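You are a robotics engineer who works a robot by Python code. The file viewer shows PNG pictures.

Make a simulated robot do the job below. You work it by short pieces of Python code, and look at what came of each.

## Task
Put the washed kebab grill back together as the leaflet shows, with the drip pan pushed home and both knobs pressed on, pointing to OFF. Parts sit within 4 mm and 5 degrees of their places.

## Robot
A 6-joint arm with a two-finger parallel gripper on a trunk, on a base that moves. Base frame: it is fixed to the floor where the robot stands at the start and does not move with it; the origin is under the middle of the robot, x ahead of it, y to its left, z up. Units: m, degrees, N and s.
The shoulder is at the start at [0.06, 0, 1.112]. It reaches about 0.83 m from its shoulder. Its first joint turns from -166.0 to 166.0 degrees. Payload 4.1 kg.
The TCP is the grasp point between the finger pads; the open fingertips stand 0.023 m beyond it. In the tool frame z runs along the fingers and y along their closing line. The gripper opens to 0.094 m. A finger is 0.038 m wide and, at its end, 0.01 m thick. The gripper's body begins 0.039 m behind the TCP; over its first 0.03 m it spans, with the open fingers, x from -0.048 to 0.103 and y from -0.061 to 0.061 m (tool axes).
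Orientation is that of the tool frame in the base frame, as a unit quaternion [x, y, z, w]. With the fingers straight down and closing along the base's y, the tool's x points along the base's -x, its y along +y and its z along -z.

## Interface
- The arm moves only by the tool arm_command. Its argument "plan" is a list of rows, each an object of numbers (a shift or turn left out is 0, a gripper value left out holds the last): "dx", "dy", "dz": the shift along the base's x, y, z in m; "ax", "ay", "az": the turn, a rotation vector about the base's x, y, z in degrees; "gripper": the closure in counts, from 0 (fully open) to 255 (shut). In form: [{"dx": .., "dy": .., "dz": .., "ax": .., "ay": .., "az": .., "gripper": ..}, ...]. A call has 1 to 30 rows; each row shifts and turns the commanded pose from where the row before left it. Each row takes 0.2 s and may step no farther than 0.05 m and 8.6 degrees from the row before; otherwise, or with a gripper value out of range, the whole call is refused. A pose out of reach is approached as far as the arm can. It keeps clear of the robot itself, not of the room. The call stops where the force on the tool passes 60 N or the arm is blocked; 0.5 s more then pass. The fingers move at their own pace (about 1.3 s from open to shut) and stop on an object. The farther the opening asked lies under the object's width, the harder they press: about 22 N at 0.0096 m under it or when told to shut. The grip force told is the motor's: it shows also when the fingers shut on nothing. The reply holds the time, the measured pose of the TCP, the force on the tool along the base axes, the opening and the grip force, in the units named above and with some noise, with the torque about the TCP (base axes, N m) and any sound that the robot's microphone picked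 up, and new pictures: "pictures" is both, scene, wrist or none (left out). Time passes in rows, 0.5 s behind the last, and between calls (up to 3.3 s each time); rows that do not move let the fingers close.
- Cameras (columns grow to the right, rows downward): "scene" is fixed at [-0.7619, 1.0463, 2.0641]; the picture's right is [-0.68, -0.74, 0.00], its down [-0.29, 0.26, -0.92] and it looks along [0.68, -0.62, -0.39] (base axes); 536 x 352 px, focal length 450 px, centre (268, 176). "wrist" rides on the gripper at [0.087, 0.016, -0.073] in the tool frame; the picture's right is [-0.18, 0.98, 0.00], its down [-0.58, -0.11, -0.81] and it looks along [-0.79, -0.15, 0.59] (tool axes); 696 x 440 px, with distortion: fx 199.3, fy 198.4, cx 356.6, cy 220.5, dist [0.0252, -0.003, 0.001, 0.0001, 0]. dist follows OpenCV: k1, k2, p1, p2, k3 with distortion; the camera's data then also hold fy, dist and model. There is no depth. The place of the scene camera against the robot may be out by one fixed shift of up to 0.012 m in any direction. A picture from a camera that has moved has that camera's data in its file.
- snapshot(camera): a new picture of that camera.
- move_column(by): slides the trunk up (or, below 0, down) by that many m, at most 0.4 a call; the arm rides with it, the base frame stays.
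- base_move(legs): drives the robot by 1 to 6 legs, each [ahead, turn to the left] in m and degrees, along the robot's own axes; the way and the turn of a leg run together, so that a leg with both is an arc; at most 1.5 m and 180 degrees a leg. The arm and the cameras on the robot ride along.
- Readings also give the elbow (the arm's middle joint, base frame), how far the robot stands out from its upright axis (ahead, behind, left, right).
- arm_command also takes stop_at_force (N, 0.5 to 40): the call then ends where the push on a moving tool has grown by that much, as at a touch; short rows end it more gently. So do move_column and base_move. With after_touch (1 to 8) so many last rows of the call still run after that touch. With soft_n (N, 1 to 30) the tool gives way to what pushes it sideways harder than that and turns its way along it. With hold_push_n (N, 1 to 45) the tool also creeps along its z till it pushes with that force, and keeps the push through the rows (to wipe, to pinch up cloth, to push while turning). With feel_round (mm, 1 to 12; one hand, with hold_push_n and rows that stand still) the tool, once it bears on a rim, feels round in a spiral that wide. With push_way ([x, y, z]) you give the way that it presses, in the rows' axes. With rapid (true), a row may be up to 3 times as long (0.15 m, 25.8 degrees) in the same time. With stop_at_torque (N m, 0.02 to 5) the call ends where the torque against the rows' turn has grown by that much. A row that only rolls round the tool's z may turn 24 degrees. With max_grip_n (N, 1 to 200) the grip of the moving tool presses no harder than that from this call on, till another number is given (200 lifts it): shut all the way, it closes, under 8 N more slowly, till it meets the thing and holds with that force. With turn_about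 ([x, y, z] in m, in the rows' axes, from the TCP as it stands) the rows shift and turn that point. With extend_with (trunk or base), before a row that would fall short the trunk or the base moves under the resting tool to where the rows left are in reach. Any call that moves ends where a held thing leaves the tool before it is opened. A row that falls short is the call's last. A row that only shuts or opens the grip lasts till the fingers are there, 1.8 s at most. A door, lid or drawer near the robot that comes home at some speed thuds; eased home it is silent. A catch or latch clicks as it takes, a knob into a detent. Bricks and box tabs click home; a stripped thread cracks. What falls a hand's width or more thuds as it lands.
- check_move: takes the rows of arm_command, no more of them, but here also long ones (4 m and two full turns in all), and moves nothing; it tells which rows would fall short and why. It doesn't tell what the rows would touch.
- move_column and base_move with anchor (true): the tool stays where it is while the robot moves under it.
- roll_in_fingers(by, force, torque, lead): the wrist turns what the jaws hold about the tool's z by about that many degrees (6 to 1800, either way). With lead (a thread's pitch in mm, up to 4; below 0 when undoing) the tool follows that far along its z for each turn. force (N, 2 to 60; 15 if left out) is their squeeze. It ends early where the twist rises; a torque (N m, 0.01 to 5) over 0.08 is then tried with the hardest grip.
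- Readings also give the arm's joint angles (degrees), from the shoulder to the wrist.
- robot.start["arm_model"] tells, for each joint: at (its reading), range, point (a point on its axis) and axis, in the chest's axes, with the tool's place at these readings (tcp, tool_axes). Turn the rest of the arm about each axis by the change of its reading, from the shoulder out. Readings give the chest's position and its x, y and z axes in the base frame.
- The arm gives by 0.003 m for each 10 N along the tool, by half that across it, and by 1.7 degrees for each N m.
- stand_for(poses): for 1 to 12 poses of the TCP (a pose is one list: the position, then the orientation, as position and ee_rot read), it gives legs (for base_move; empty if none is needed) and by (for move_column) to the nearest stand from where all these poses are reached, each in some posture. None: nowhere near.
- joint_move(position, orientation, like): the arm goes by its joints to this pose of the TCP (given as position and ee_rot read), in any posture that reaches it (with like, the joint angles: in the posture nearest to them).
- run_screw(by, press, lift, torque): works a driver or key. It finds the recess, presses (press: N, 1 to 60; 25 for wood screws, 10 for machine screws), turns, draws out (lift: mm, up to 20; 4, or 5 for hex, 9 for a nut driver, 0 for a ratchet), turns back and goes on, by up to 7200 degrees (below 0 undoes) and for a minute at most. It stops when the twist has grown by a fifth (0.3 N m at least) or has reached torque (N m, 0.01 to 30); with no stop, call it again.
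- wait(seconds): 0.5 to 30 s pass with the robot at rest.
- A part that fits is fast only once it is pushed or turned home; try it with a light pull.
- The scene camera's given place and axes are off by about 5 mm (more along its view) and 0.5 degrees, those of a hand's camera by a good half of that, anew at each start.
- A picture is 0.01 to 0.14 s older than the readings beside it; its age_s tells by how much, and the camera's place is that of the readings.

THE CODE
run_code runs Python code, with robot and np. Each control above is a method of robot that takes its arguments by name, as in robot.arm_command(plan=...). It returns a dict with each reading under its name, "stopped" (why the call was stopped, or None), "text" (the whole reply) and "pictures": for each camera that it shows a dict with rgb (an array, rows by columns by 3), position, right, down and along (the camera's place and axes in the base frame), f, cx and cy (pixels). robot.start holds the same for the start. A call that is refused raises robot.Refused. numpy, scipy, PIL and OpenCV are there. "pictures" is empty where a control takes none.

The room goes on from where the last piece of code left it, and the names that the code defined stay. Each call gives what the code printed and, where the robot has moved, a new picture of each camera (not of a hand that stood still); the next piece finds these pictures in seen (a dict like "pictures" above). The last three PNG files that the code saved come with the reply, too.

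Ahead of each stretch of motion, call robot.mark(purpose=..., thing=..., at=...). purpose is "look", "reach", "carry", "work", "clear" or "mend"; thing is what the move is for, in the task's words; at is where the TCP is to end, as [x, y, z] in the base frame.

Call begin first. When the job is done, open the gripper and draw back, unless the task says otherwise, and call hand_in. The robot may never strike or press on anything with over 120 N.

Request:
begin()

```text
The code runs in /workdir/runs/start0.
clock: 0.0
position: [0.3188, -0.2668, 1.1852]
ee_rot: [0.0, 1.0, 0.0, 0.0]
contact_force: [0.3, 0.0, 0.4]
wrist_torque: [0.04, -0.01, 0.01]
opening: 0.0943
grip_force: 0.0
joint angles: [45.9, 0.5, 0.0, 105.9, 0.0, 73.6, -45.9]
elbow: [0.0869, -0.0266, 1.423]
trunk travel left (down, up): [-0.542, 0.048]
robot x, y, heading: [0.0014, 0.0027, -0.3]
stands out: [0.372, 0.255, 0.276, 0.328]
chest position: [-0.0004, 0.0001, 1.1106]
chest axes: [[1.0, 0.0, 0.0], [0.0, 1.0, 0.0], [0.0, 0.0, 1.0]]
at 0 s; pictures: scene, wrist
```

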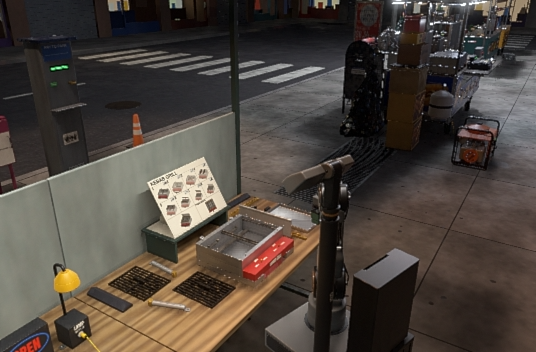

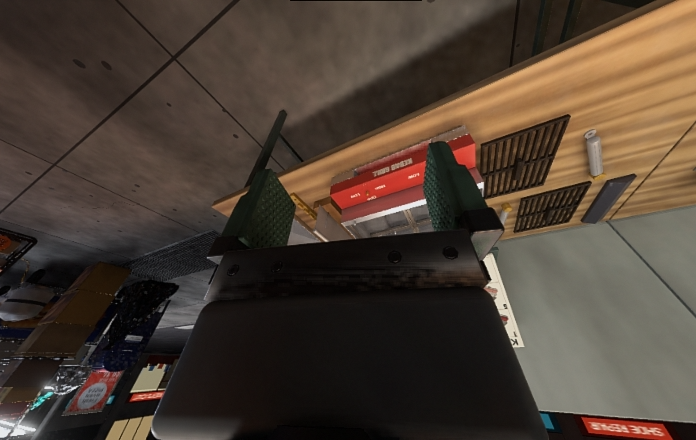

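```python
from PIL import Image
import cv2, json
s=robot.start
print({k:v for k,v in s.items() if k not in('pictures','text')})
for k,p in s['pictures'].items():
    print(k,{a:b for a,b in p.items() if a!='rgb'})
im=Image.fromarray(s['pictures']['scene']['rgb'])
im.crop((60,140,340,352)).resize((1400,1060),Image.LANCZOS).save('a.png')
im.crop((135,150,245,250)).resize((1100,1000),Image.LANCZOS).save('b.png')
Image.fromarray(s['pictures']['wrist']['rgb']).resize((1392,880),Image.LANCZOS).rotate(180).save('c.png')
```

```text
{'stopped': None, 'clock': 0.0, 'position': [0.3188, -0.2668, 1.1852], 'ee_rot': [0.0, 1.0, 0.0, 0.0], 'contact_force': [0.3, 0.0, 0.4], 'wrist_torque': [0.04, -0.01, 0.01], 'opening': 0.0943, 'grip_force': 0.0, 'joint angles': [45.9, 0.5, 0.0, 105.9, 0.0, 73.6, -45.9], 'elbow': [0.0869, -0.0266, 1.423], 'trunk travel left (down, up)': [-0.542, 0.048], 'robot x, y, heading': [0.0014, 0.0027, -0.3], 'stands out': [0.372, 0.255, 0.276, 0.328], 'chest position': [-0.0004, 0.0001, 1.1106], 'chest axes': [[1.0, 0.0, 0.0], [0.0, 1.0, 0.0], [0.0, 0.0, 1.0]], 'arm_model': {'at': [45.87, 0.46, 0.0, 105.94, 0.01, 73.59, -45.9], 'range': [[-164.0, 164.0], [-84.0, 118.0], [0.0, 0.0], [2.0, 147.0], [-164.0, 164.0], [-115.0, 115.0], [-172.0, 172.0]], 'point': [[0.06, 0.0, -0.1608], [0.06, 0.0, 0.0001], [0.0605, -0.0005, 0.0937], [0.087, -0.0278, 0.3119], [0.1661, -0.1094, 0.3163], [0.3191, -0.2671, 0.2516], [0.3191, -0.2671, 0.1816]], 'axis': [[0.0, 0.0, -1.0], [0.7178, 0.6963, 0.0], [0.0, 0.0, 0.0], [0.7178, 0.6963, 0.0], [0.668, -0.6886, -0.2822], [0.7178, 0.6963, 0.0001], [0.0003, -0.0001, -1.0]], 'slides': [False, False, False, False, False, False, False], 'tcp': [0.3192, -0.2671, 0.0746], 'tool_axes': [[-1.0, -0.0005, -0.0003], [-0.0005, 1.0, -0.0001], [0.0003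, -0.0001, -1.0]]}}
scene {'position': array([-0.7619,  1.0463,  2.0641]), 'right': array([-0.676 , -0.7369,  0.    ]), 'down': array([-0.2851,  0.2615, -0.9221]), 'along': array([ 0.6795, -0.6234, -0.3869]), 'f': 450.3, 'cx': 268.0, 'cy': 176.0, 'age_s': 0.049}
wrist {'position': array([ 0.2318, -0.2502,  1.2585]), 'right': array([ 0.1837,  0.983 , -0.0014]), 'down': array([ 0.5806, -0.1074,  0.8071]), 'along': array([ 0.7932, -0.1491, -0.5905]), 'f': 199.3, 'cx': 356.6, 'cy': 220.5, 'fy': 198.4, 'dist': array([ 0.0252, -0.003 ,  0.001 ,  0.0001,  0.    ]), 'model': 'radial', 'age_s': 0.053}
at 0 s; pictures: a.png, b.png, c.png
```

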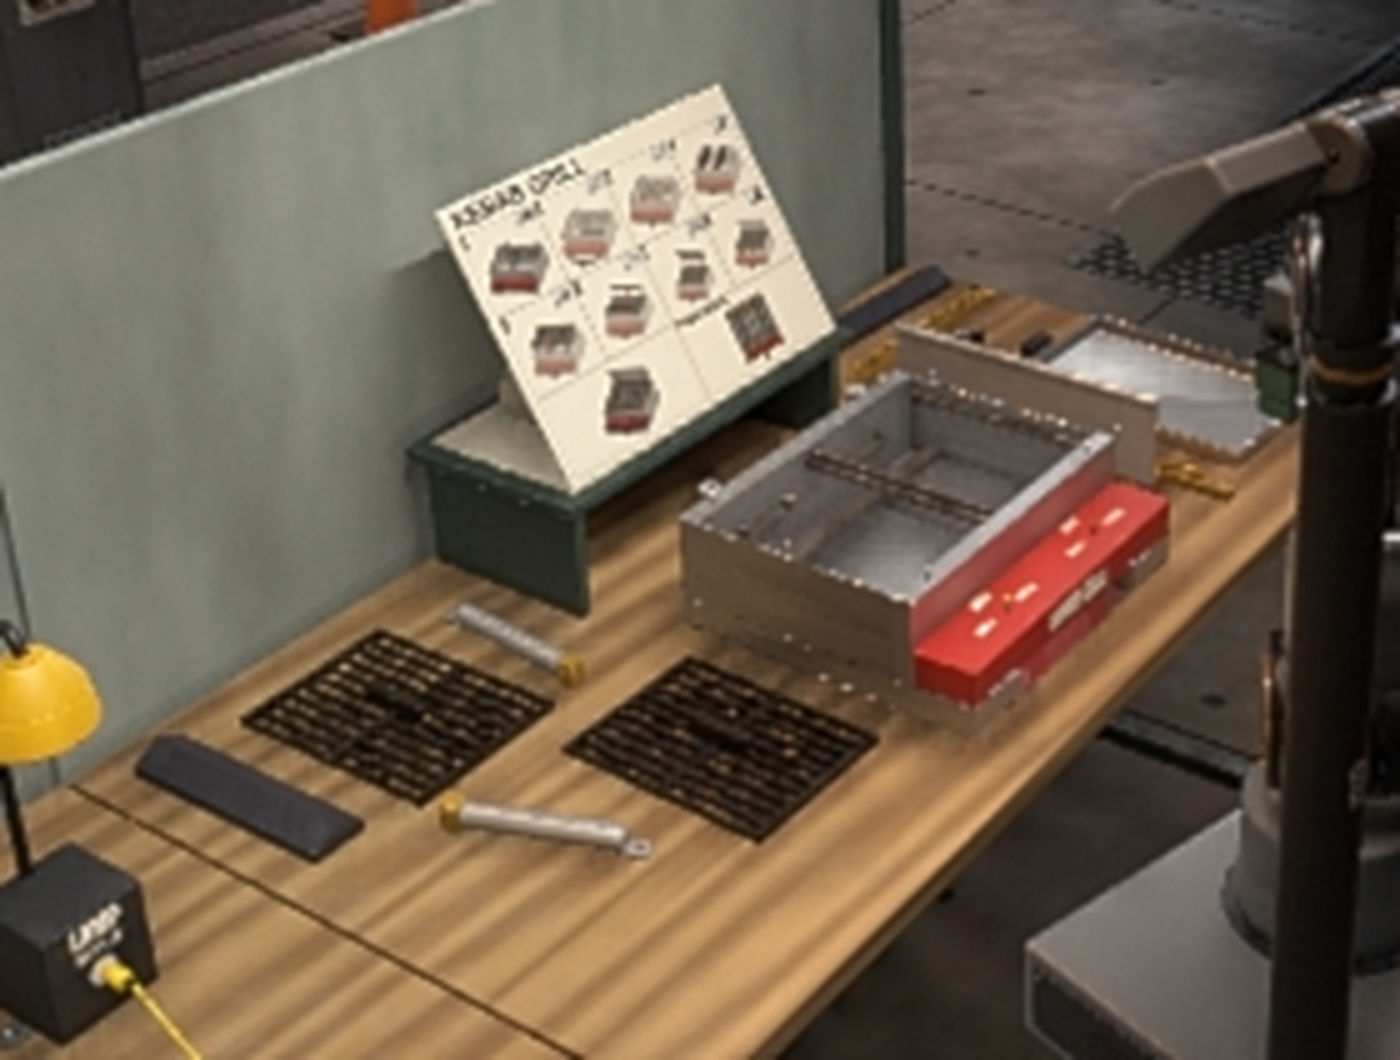

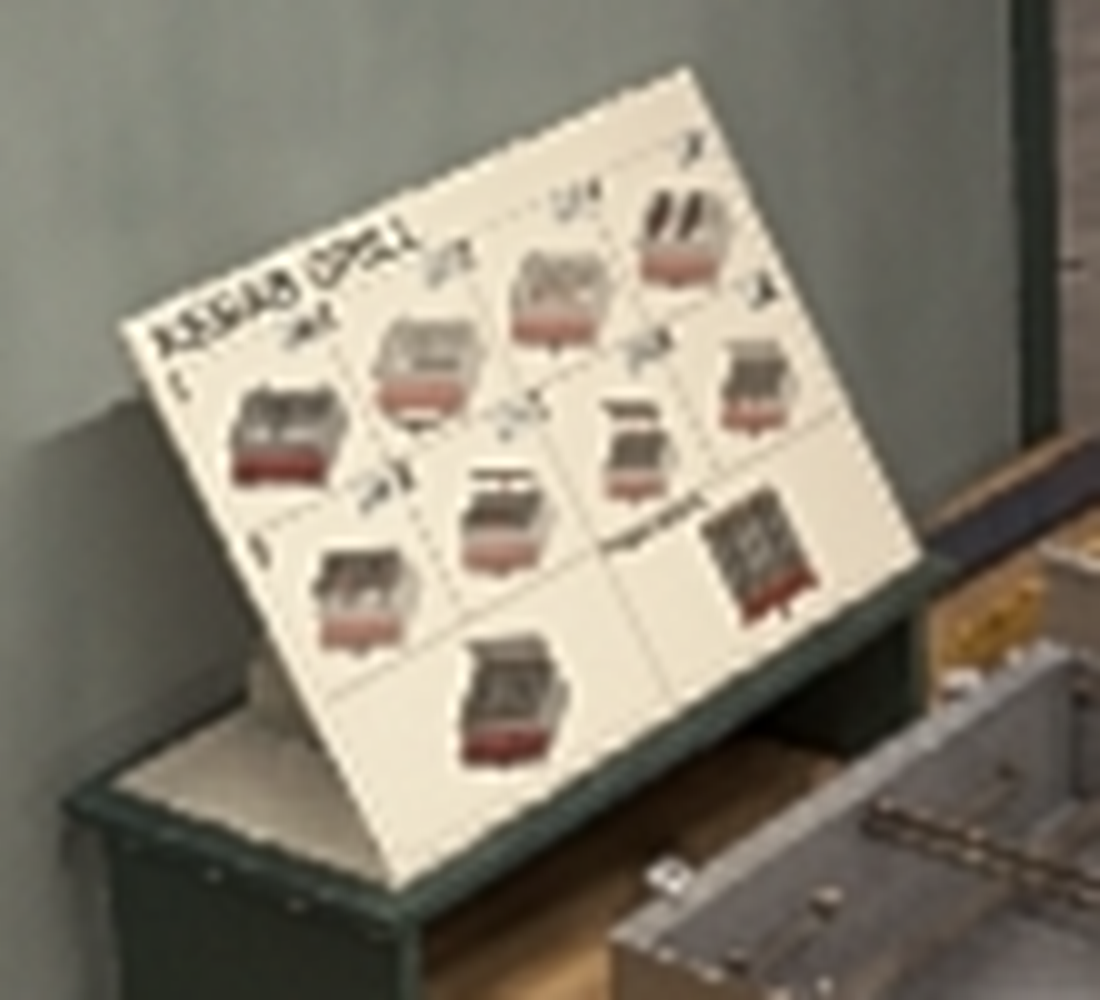

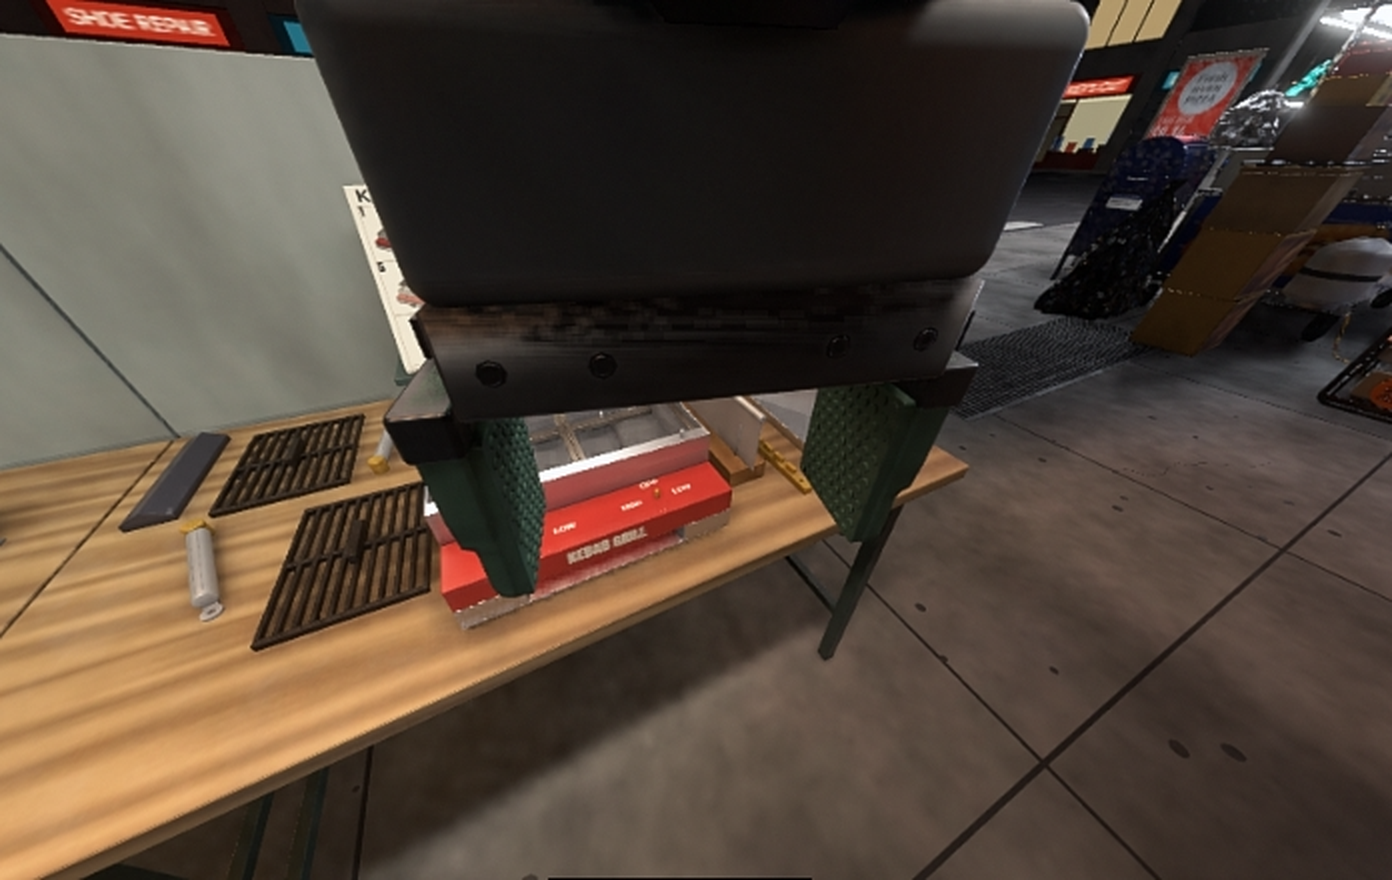

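```python
from scipy.spatial.transform import Rotation as Rot
np.set_printoptions(precision=4,suppress=True,linewidth=160)
def Kof(c): return np.array([[c['f'],0,c['cx']],[0,c.get('fy',c['f']),c['cy']],[0,0,1.]])
def Dof(c): return np.array(c.get('dist',np.zeros(5)),float)
def Rof(c):
    M=np.array([c['right'],c['down'],c['along']],float)
    U,_,V=np.linalg.svd(M); return U@V
def ray(c,u,v):
    p=cv2.undistortPointsIter(np.array([[[u,v]]],float),Kof(c),Dof(c),None,None,(3,50,1e-9))[0,0]
    d=Rof(c).T@np.array([p[0],p[1],1]); return np.array(c['position'],float),d/np.linalg.norm(d)
def proj(c,P):
    P=np.atleast_2d(np.array(P,float)); q=(P-c['position'])@Rof(c).T
    x=q[:,0]/q[:,2]; y=q[:,1]/q[:,2]; k1,k2,p1,p2,k3=Dof(c); r2=x*x+y*y
    f=1+k1*r2+k2*r2**2+k3*r2**3
    xd=x*f+2*p1*x*y+p2*(r2+2*x*x); yd=y*f+p1*(r2+2*y*y)+2*p2*x*y
    K=Kof(c); return np.c_[K[0,0]*xd+K[0,2],K[1,1]*yd+K[1,2]]
def onz(c,u,v,z):
    o,d=ray(c,u,v); return o+d*(z-o[2])/d[2]
def tri(*obs):
    A=np.zeros((3,3));b=np.zeros(3)
    for c,u,v in obs:
        o,d=ray(c,u,v); M=np.eye(3)-np.outer(d,d); A+=M;b+=M@o
    P=np.linalg.solve(A,b)
    return P,[np.round(proj(c,P)[0]-[u,v],1).tolist() for c,u,v in obs]
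S0=s['pictures']['scene'];W0=s['pictures']['wrist']
def sa(x,y): return (S0,60+x/5-0.5,140+y/5-0.5)
def wc(x,y): return (W0,(1392-x)/2-0.5,(880-y)/2-0.5)
print('grate near corner',tri(sa(760,843),wc(253,650)))
print('grate near2',tri(sa(563,750),wc(305,510)))
print('grate far',tri(sa(420,805),wc(211,515)))
print('tube',tri(sa(640,848),wc(211,611)))
print('leaflet TL',tri(sa(435,212),wc(343,186)))
print('red front top R',tri(sa(1168,497),wc(731,487)))
print('spindle R',tri(sa(1093,527),wc(657,492)))
print('red front top L',tri(sa(975,680),wc(443,590)))
```

```text
grate near corner (array([0.5445, 0.1727, 0.7985]), [[0.4, 0.5], [0.1, 1.3]])
grate near2 (array([0.7675, 0.2306, 0.8014]), [[0.2, 0.4], [0.1, 0.6]])
grate far (array([0.7856, 0.363 , 0.7994]), [[0.3, 0.6], [0.1, 0.9]])
tube (array([0.6079, 0.252 , 0.7982]), [[0.4, 0.7], [0.1, 1.4]])
leaflet TL (array([1.091 , 0.1377, 1.2001]), [[-0.1, 0.5], [-0.1, 0.9]])
red front top R (array([ 0.6212, -0.3984,  0.8763]), [[0.3, 0.4], [0.2, 0.8]])
spindle R (array([ 0.624 , -0.2949,  0.8822]), [[0.3, 0.4], [0.2, 0.8]])
red front top L (array([ 0.5237, -0.0506,  0.8723]), [[-0.1, -0.1], [-0.0, -0.2]])
at 0 s; pictures: none, as the robot has not moved
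```

```python
from PIL import ImageDraw
def ortho(c,z,x0,x1,y0,y1,res=0.001,grid=0.05,name=None):
    xs=np.arange(x1,x0,-res); ys=np.arange(y1,y0,-res)
    X,Y=np.meshgrid(xs,ys,indexing='ij')
    P=np.c_[X.ravel(),Y.ravel(),np.full(X.size,z)]
    uv=proj(c,P).astype(np.float32)
    uv[((P-c['position'])@np.array(c['along']))<0.01]=-10
    out=cv2.remap(c['rgb'],uv[:,0].reshape(X.shape),uv[:,1].reshape(X.shape),cv2.INTER_CUBIC)
    im=Image.fromarray(out); d=ImageDraw.Draw(im)
    if grid:
        for x in np.arange(np.ceil(x0/grid)*grid,x1,grid):
            r=(x1-x)/res; d.line([(0,r),(12,r)],fill=(0,255,255)); d.text((14,r-5),'%.2f'%x,fill=(0,255,255))
            for y in np.arange(np.ceil(y0/grid)*grid,y1,grid):
                cc=(y1-y)/res; d.line([(cc-2,r),(cc+2,r)],fill=(0,255,255)); d.line([(cc,r-2),(cc,r+2)],fill=(0,255,255))
        for y in np.arange(np.ceil(y0/grid)*grid,y1,grid):
            cc=(y1-y)/res; d.text((cc-12,2),'%.2f'%y,fill=(0,255,255))
    if name: im.save(name)
    return im
snaps=[robot.snapshot(camera='scene') for i in range(8)]
print(snaps[0].keys())
Sav=dict(S0); Sav['rgb']=np.mean([x['pictures']['scene']['rgb'] for x in snaps],0).round().astype(np.uint8)
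ortho(Sav,0.795,0.3,1.3,-1.0,0.8,res=0.0012,grid=0.1,name='a.png')
Image.fromarray(Sav['rgb']).crop((215,180,335,260)).resize((1440,960),Image.BICUBIC).save('b.png')
for n,(x,y) in dict(shelfFL=(585,610),shelfBL=(440,560),bodyBL=(685,625),bodyFL=(975,735)).items():
    print(n,onz(*sa(x,y),0.795))
```

```text
dict_keys(['stopped', 'text', 'taken', 'pictures'])
shelfFL [0.9606 0.0888 0.795 ]
shelfBL [1.1426 0.1502 0.795 ]
bodyBL [0.8706 0.03   0.795 ]
bodyFL [ 0.5416 -0.0654  0.795 ]
at 0 s; pictures: a.png, b.png
```

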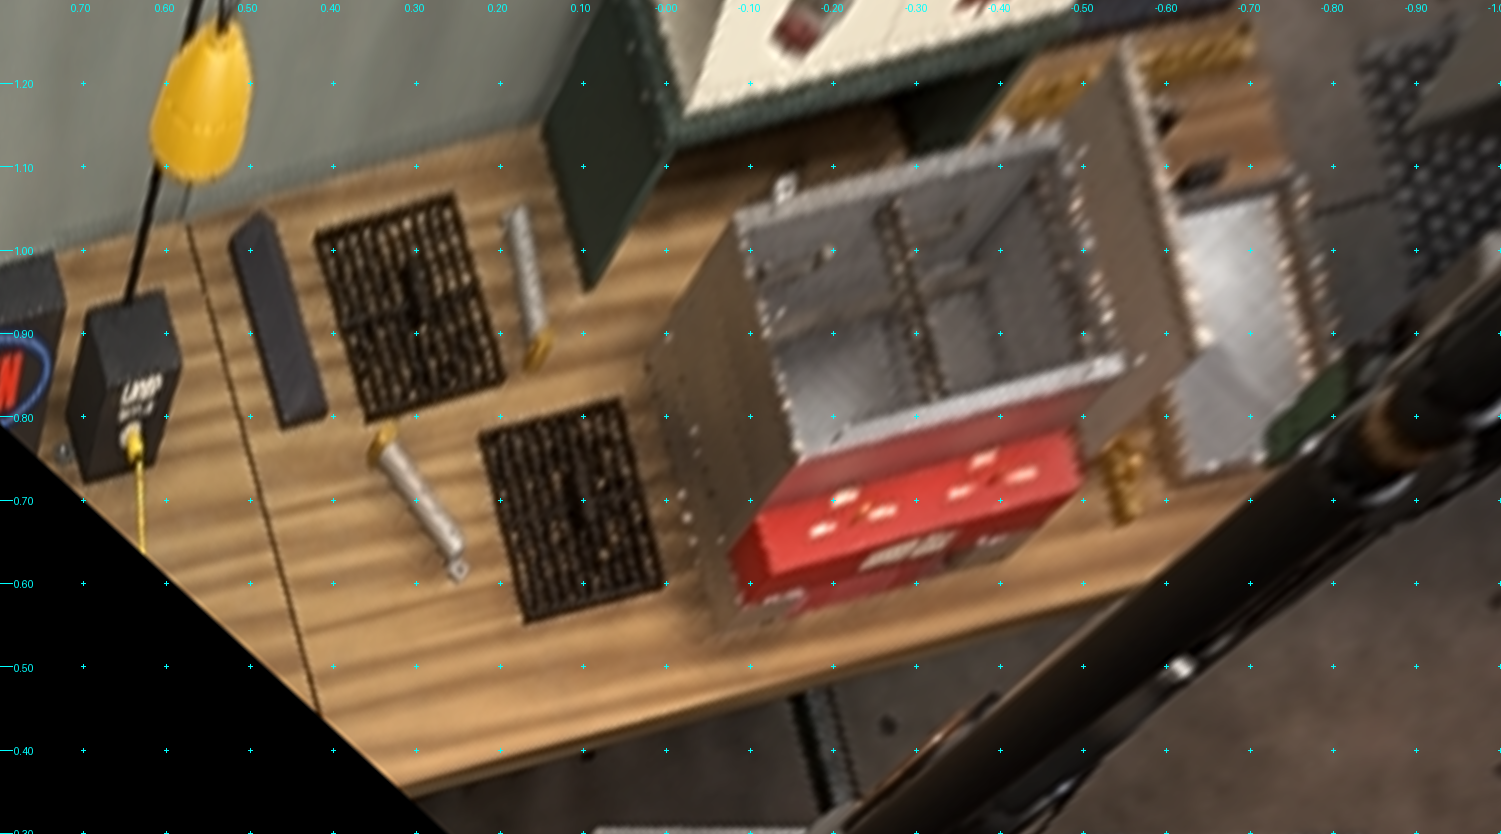

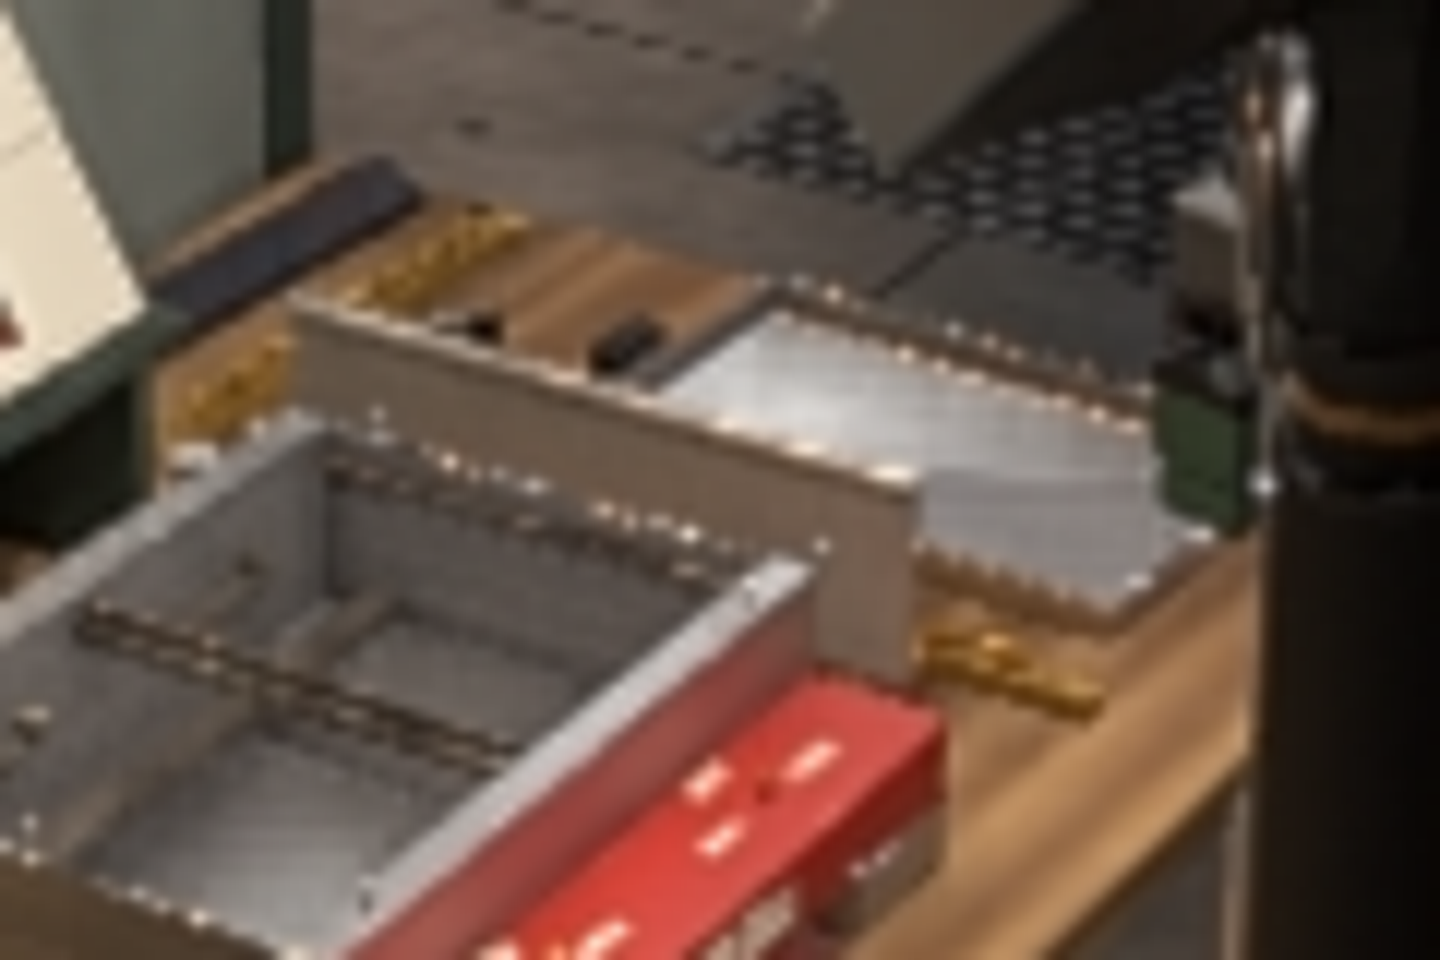

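```python
im=Image.fromarray(Sav['rgb']).crop((230,130,450,352)).resize((1100,1110),Image.BICUBIC)
im=Image.fromarray((255*(np.array(im)/255.)**0.6).astype(np.uint8))
d=ImageDraw.Draw(im)
def dp(P,col,t=''):
    uv=proj(S0,P)[0]; x=(uv[0]+.5-230)*5;y=(uv[1]+.5-130)*5; d.ellipse([x-3,y-3,x+3,y+3],fill=col); d.text((x+5,y-5),t,fill=col)
for z in np.arange(0.2,1.6,0.1): dp([0,0,z],(0,255,255),'%.1f'%z)
dp([0.06,0,1.112],(255,0,0),'sh'); dp([0.0869,-0.0266,1.423],(255,0,0),'el'); dp([0.3188,-0.2668,1.1852],(255,0,0),'tcp')
im.save('a.png')
Wav=dict(W0); Wav['rgb']=np.mean([robot.snapshot(camera='wrist')['pictures']['wrist']['rgb'] for i in range(6)],0).round().astype(np.uint8)
Image.fromarray((255*(Wav['rgb']/255.)**0.6).astype(np.uint8)).resize((1392,880),Image.LANCZOS).rotate(180).save('b.png')
psi=np.radians(16); U=np.array([np.cos(psi),np.sin(psi),0]); V=np.array([-np.sin(psi),np.cos(psi),0])
def uvz(P): return np.array([P@U,P@V,P[2]])
print('leg foot',uvz(onz(*wc(825,657),0)))
print('table corner',uvz(onz(*wc(968,465),0.795)))
print('edge',uvz(onz(*wc(0,868),0.795)),uvz(onz(*wc(500,640),0.795)))
```

```text
leg foot [ 0.4811 -0.9694  0.    ]
table corner [ 0.4155 -1.0149  0.795 ]
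edge [0.4455 0.1363 0.795 ] [ 0.4567 -0.2274  0.795 ]
at 0 s; pictures: a.png, b.png
```

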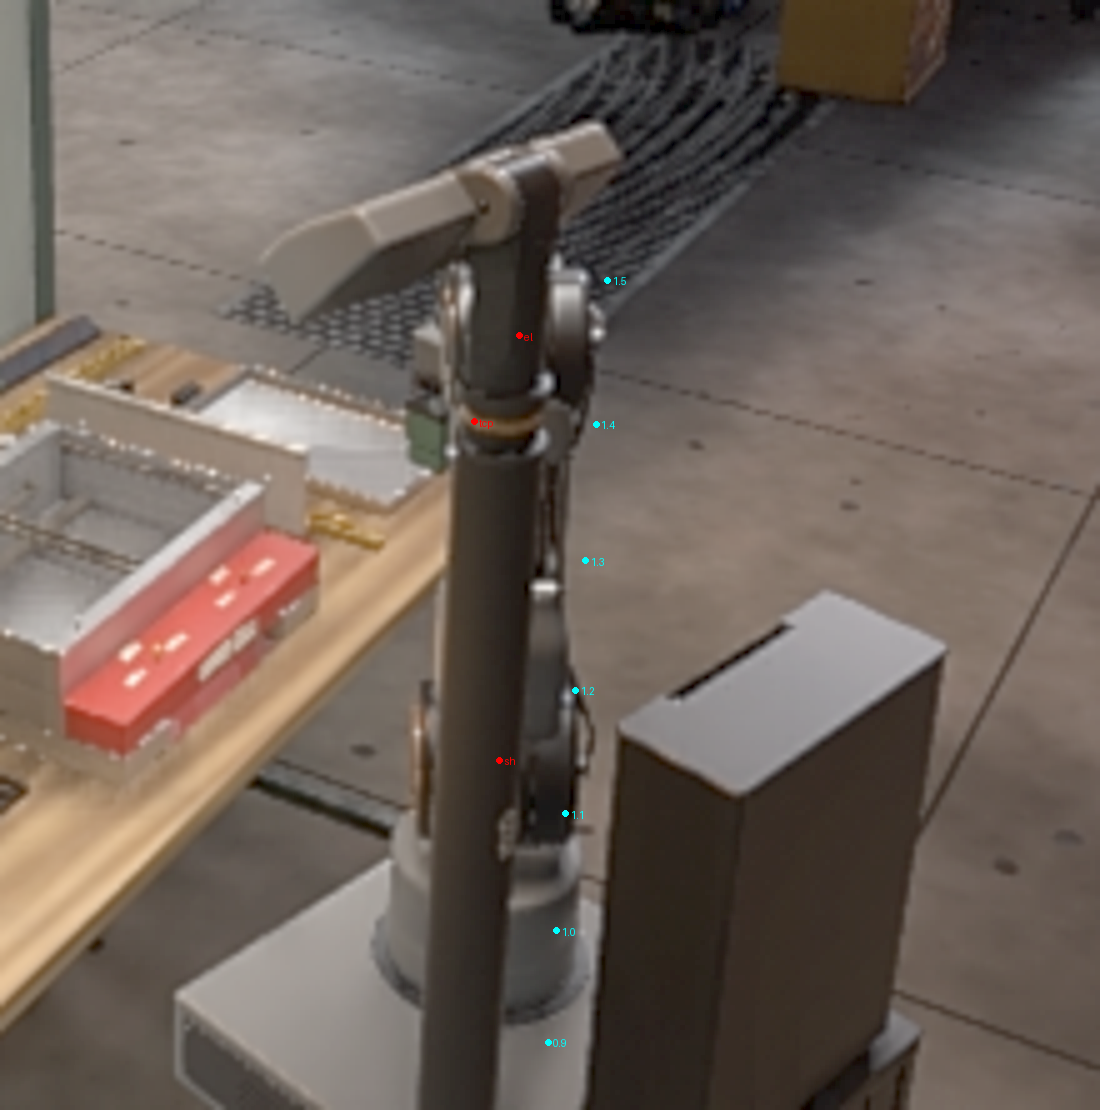

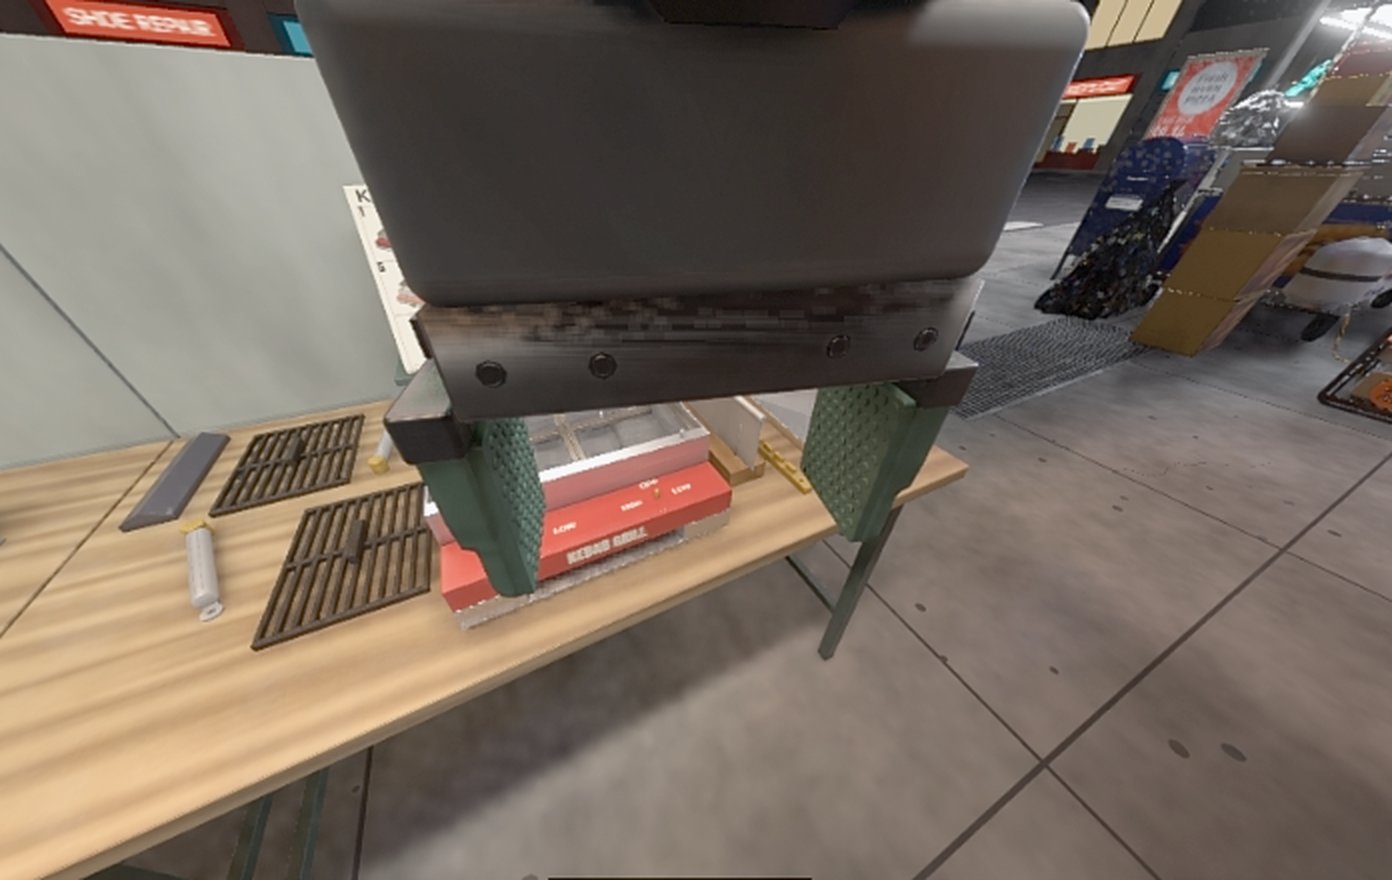

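```python
def sr(x,y): return (S0,230+x/5-0.5,130+y/5-0.5)
for z in (0.9,0.93,0.95):
    print(z,'armbase',onz(*sr(482,965),z),'FL',onz(*sr(178,995),z),'rear R',onz(*sr(920,1030),z))
o,d_=ray(*sr(178,1070)); 
P=onz(*sr(178,995),0.95); t=(P[0]-o[0])/d_[0]; print('bottom',o+t*d_)
# mast
for y in (0.15,0.2,0.25):
    o,d_=ray(*sr(495,425)); print('mast ring',o+d_*(y-o[1])/d_[1], 'head', (lambda o,d_:o+d_*(y-o[1])/d_[1])(*ray(*sr(265,265))))
# leaflet
print('leaflet TL',uvz(np.array([1.091,0.1377,1.2])))
o,d_=ray(*sa(722,85)); print('TR',uvz(o+d_*(1.2-o[2])/d_[2]))
for z in (0.92,0.94,0.96):
    print(z,'BL',uvz(onz(*sa(570,493),z)),'BR',uvz(onz(*sa(838,327),z)))
print(robot.check_move(plan=[dict(dx=0.3,dy=0.2)])['text'])
```

```text
0.9 armbase [ 0.0852 -0.0265  0.9   ] FL [0.2159 0.1638 0.9   ] rear R [-0.1744 -0.2081  0.9   ]
0.93 armbase [0.0633 0.0011 0.93  ] FL [0.1907 0.1865 0.93  ] rear R [-0.1896 -0.1758  0.93  ]
0.95 armbase [0.0488 0.0195 0.95  ] FL [0.1739 0.2017 0.95  ] rear R [-0.1996 -0.1542  0.95  ]
bottom [0.1739 0.2019 0.8819]
mast ring [-0.0394  0.15    1.4678] head [0.1487 0.15   1.5065]
mast ring [-0.0797  0.2     1.5011] head [0.0979 0.2    1.5376]
mast ring [-0.12    0.25    1.5343] head [0.0471 0.25   1.5687]
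leaflet TL [ 1.0867 -0.1684  1.2   ]
TR [ 1.079  -0.5936  1.2   ]
0.92 BL [ 0.9637 -0.1896  0.92  ] BR [ 0.9561 -0.6256  0.92  ]
0.94 BL [ 0.9391 -0.1651  0.94  ] BR [ 0.9316 -0.5934  0.94  ]
0.96 BL [ 0.9145 -0.1405  0.96  ] BR [ 0.9071 -0.5612  0.96  ]
every row is in reach
at 0 s; pictures: scene, wrist
```

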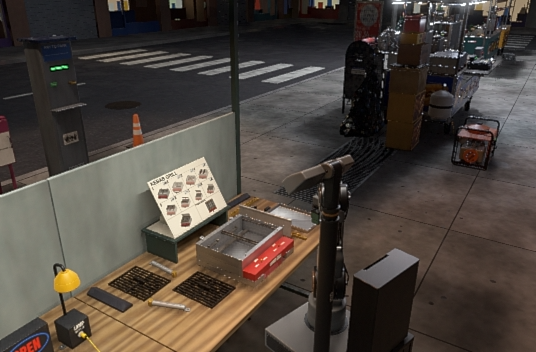

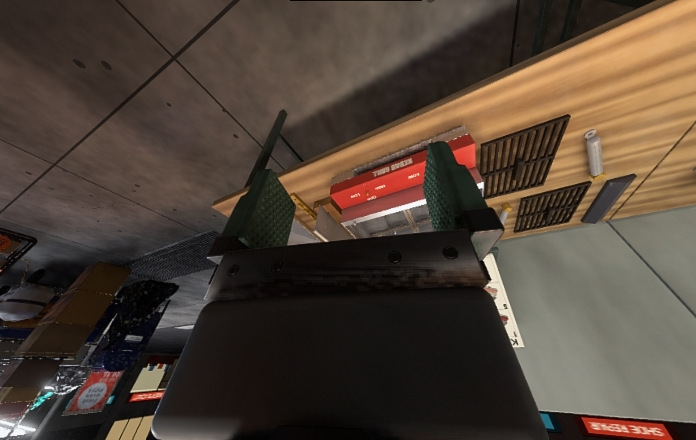

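```python
RT=Rot.from_euler('z',psi)   # table frame -> base frame
def B(p): return RT.apply(np.array(p,float))
def T(p): return RT.inv().apply(np.array(p,float))
last=dict(s)
def show(r,extra=''):
    global last
    last=r
    R=RT.inv()*Rot.from_quat(r['ee_rot'])
    print('t',r['clock'],'uvz',T(r['position']),'zax',R.apply([0,0,1]).round(3),'xax',R.apply([1,0,0]).round(3),'F',T(r['contact_force']).round(1),'M',T(r['wrist_torque']).round(2),'open',r['opening'],'gf',r['grip_force'],'q',r['joint angles'],'stop',r['stopped'],extra)
    for k in r:
        if k not in s and k not in('text',): print('  ',k,r[k])
def basepose(r=None):
    r=r or last
    c=T(r['chest position']); ax=T(r['chest axes'][0]); return np.array([c[0],c[1],np.degrees(np.arctan2(ax[1],ax[0]))])
def simlegs(p,legs):
    u,v,h=p
    for a,t in legs:
        h0=np.radians(h);h1=np.radians(h+t)
        if abs(t)<1e-6: u+=a*np.cos(h0);v+=a*np.sin(h0)
        else:
            r=a/(h1-h0); u+=r*(np.sin(h1)-np.sin(h0)); v-=r*(np.cos(h1)-np.cos(h0))
        h+=t
    return np.array([u,v,h])
legs=[[0.12,-64],[0.21,0],[0.15,80]]
print(simlegs(basepose(),legs))
robot.mark(purpose='look',thing='leaflet',at=B([0.535,-0.67,1.185]).tolist())
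r=robot.base_move(legs=legs); show(r); print(r['text']); print(basepose())
```

```text
[ 0.2181 -0.38    0.    ]
t 8.0 uvz [ 0.5382 -0.6475  1.186 ] zax [ 0.002  0.002 -1.   ] xax [-1.    -0.01  -0.002] F [0.1 0.7 0.3] M [ 0.02  0.04 -0.01] open 0.0943 gf 0.1 q [45.9, 0.5, 0.0, 105.9, 0.0, 73.6, -45.9] stop None 
clock: 8.0
position: [0.6958, -0.4741, 1.186]
ee_rot: [-0.144, 0.99, 0.001, 0.001]
contact_force: [-0.1, 0.7, 0.3]
wrist_torque: [0.01, 0.04, -0.01]
opening: 0.0943
grip_force: 0.1
joint angles: [45.9, 0.5, 0.0, 105.9, 0.0, 73.6, -45.9]
elbow: [0.4071, -0.3107, 1.4225]
trunk travel left (down, up): [-0.542, 0.048]
robot x, y, heading: [0.3161, -0.307, 16.4]
stands out: [0.371, 0.256, 0.276, 0.328]
chest position: [0.3142, -0.3076, 1.1119]
chest axes: [[0.9586, 0.2848, 0.0002], [-0.2848, 0.9586, 0.0001], [-0.0002, -0.0001, 1.0]]
[ 0.2172 -0.3823  0.5467]
at 8 s; pictures: scene, wrist
```

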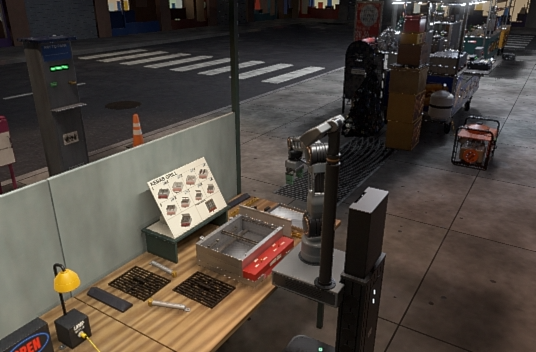

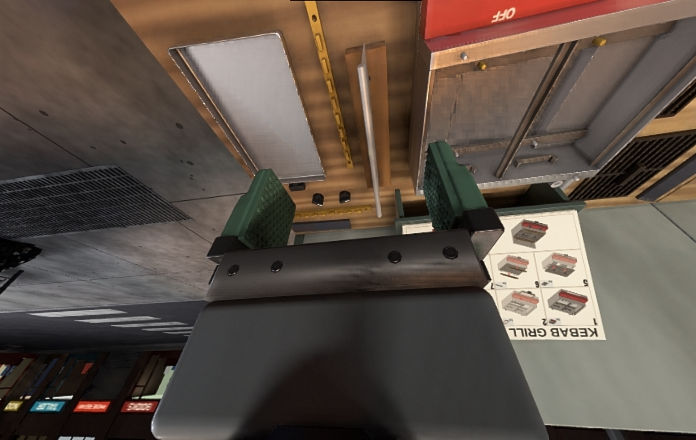

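```python
PICS={}
def grab(name,cam='wrist',n=5):
    sn=[robot.snapshot(camera=cam)['pictures'][cam] for i in range(n)]
    c=dict(sn[-1]); c['rgb']=np.mean([x['rgb'] for x in sn],0).round().astype(np.uint8)
    for k in('position','right','down','along'): c[k]=np.mean([x[k] for x in sn],0)
    # in table frame
    for k in('position','right','down','along'): c[k]=T(c[k])
    PICS[name]=c; return c
def toT(c):
    c=dict(c)
    for k in('position','right','down','along'): c[k]=T(c[k])
    return c
PICS['s0']=toT(Sav); PICS['w0']=toT(Wav)
def crop(c,box,sc,name,rot=True,gam=1.0,pts=None):
    x0,y0,x1,y1=box
    a=c['rgb']
    if gam!=1: a=(255*(a/255.)**gam).astype(np.uint8)
    im=Image.fromarray(a).crop(box).resize((int((x1-x0)*sc),int((y1-y0)*sc)),Image.BICUBIC)
    W,H=im.size
    if rot: im=im.rotate(180)
    d=ImageDraw.Draw(im)
    def m(u,v):
        x=(u+.5-x0)*sc; y=(v+.5-y0)*sc
        return (W-x,H-y) if rot else (x,y)
    st=10 if sc>=5 else 20 if sc>=2.5 else 50
    for u in range(int(np.ceil(x0/st)*st),x1,st):
        x,_=m(u,0); d.line([(x,0),(x,8)],fill=(0,255,255)); d.text((x-8,9),str(u),fill=(0,255,255))
    for v in range(int(np.ceil(y0/st)*st),y1,st):
        _,y=m(0,v); d.line([(0,y),(8,y)],fill=(0,255,255)); d.text((9,y-5),str(v),fill=(0,255,255))
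    if pts is not None:
        for u,v in proj(c,pts):
            x,y=m(u,v); d.ellipse([x-2,y-2,x+2,y+2],fill=(0,255,0))
    im.save(name)
    def px(x,y):
        if rot: x=W-x;y=H-y
        return (c,x0+x/sc-.5,y0+y/sc-.5)
    return px
w1=grab('w1'); s1=grab('s1','scene')
pa=crop(w1,(150,0,440,250),4,'a.png',gam=0.8)
pb=crop(w1,(400,0,696,230),4,'b.png',gam=0.8)
def planeview(c,O,ex,ey,w,h,res,name=None):
    xs=np.arange(0,w,res); ys=np.arange(0,h,res)
    Y,X=np.meshgrid(ys,xs,indexing='ij')
    P=np.array(O)+X.reshape(-1,1)*np.array(ex)+Y.reshape(-1,1)*np.array(ey)
    uv=proj(c,P).astype(np.float32)
    uv[((P-c['position'])@np.array(c['along']))<0.01]=-10
    out=cv2.remap(c['rgb'],uv[:,0].reshape(X.shape),uv[:,1].reshape(X.shape),cv2.INTER_LANCZOS4)
    if name: Image.fromarray(out).save(name)
    return out
LO=np.array([1.085,-0.166,1.2]); Lx=np.array([0,-1.,0]); Ly=np.array([-0.485,0,-0.875])
planeview(w1,LO-0.02*Lx-0.02*Ly,Lx,Ly,0.47,0.34,0.0004,'c.png');
```

```text
at 8 s; pictures: a.png, b.png, c.png
```

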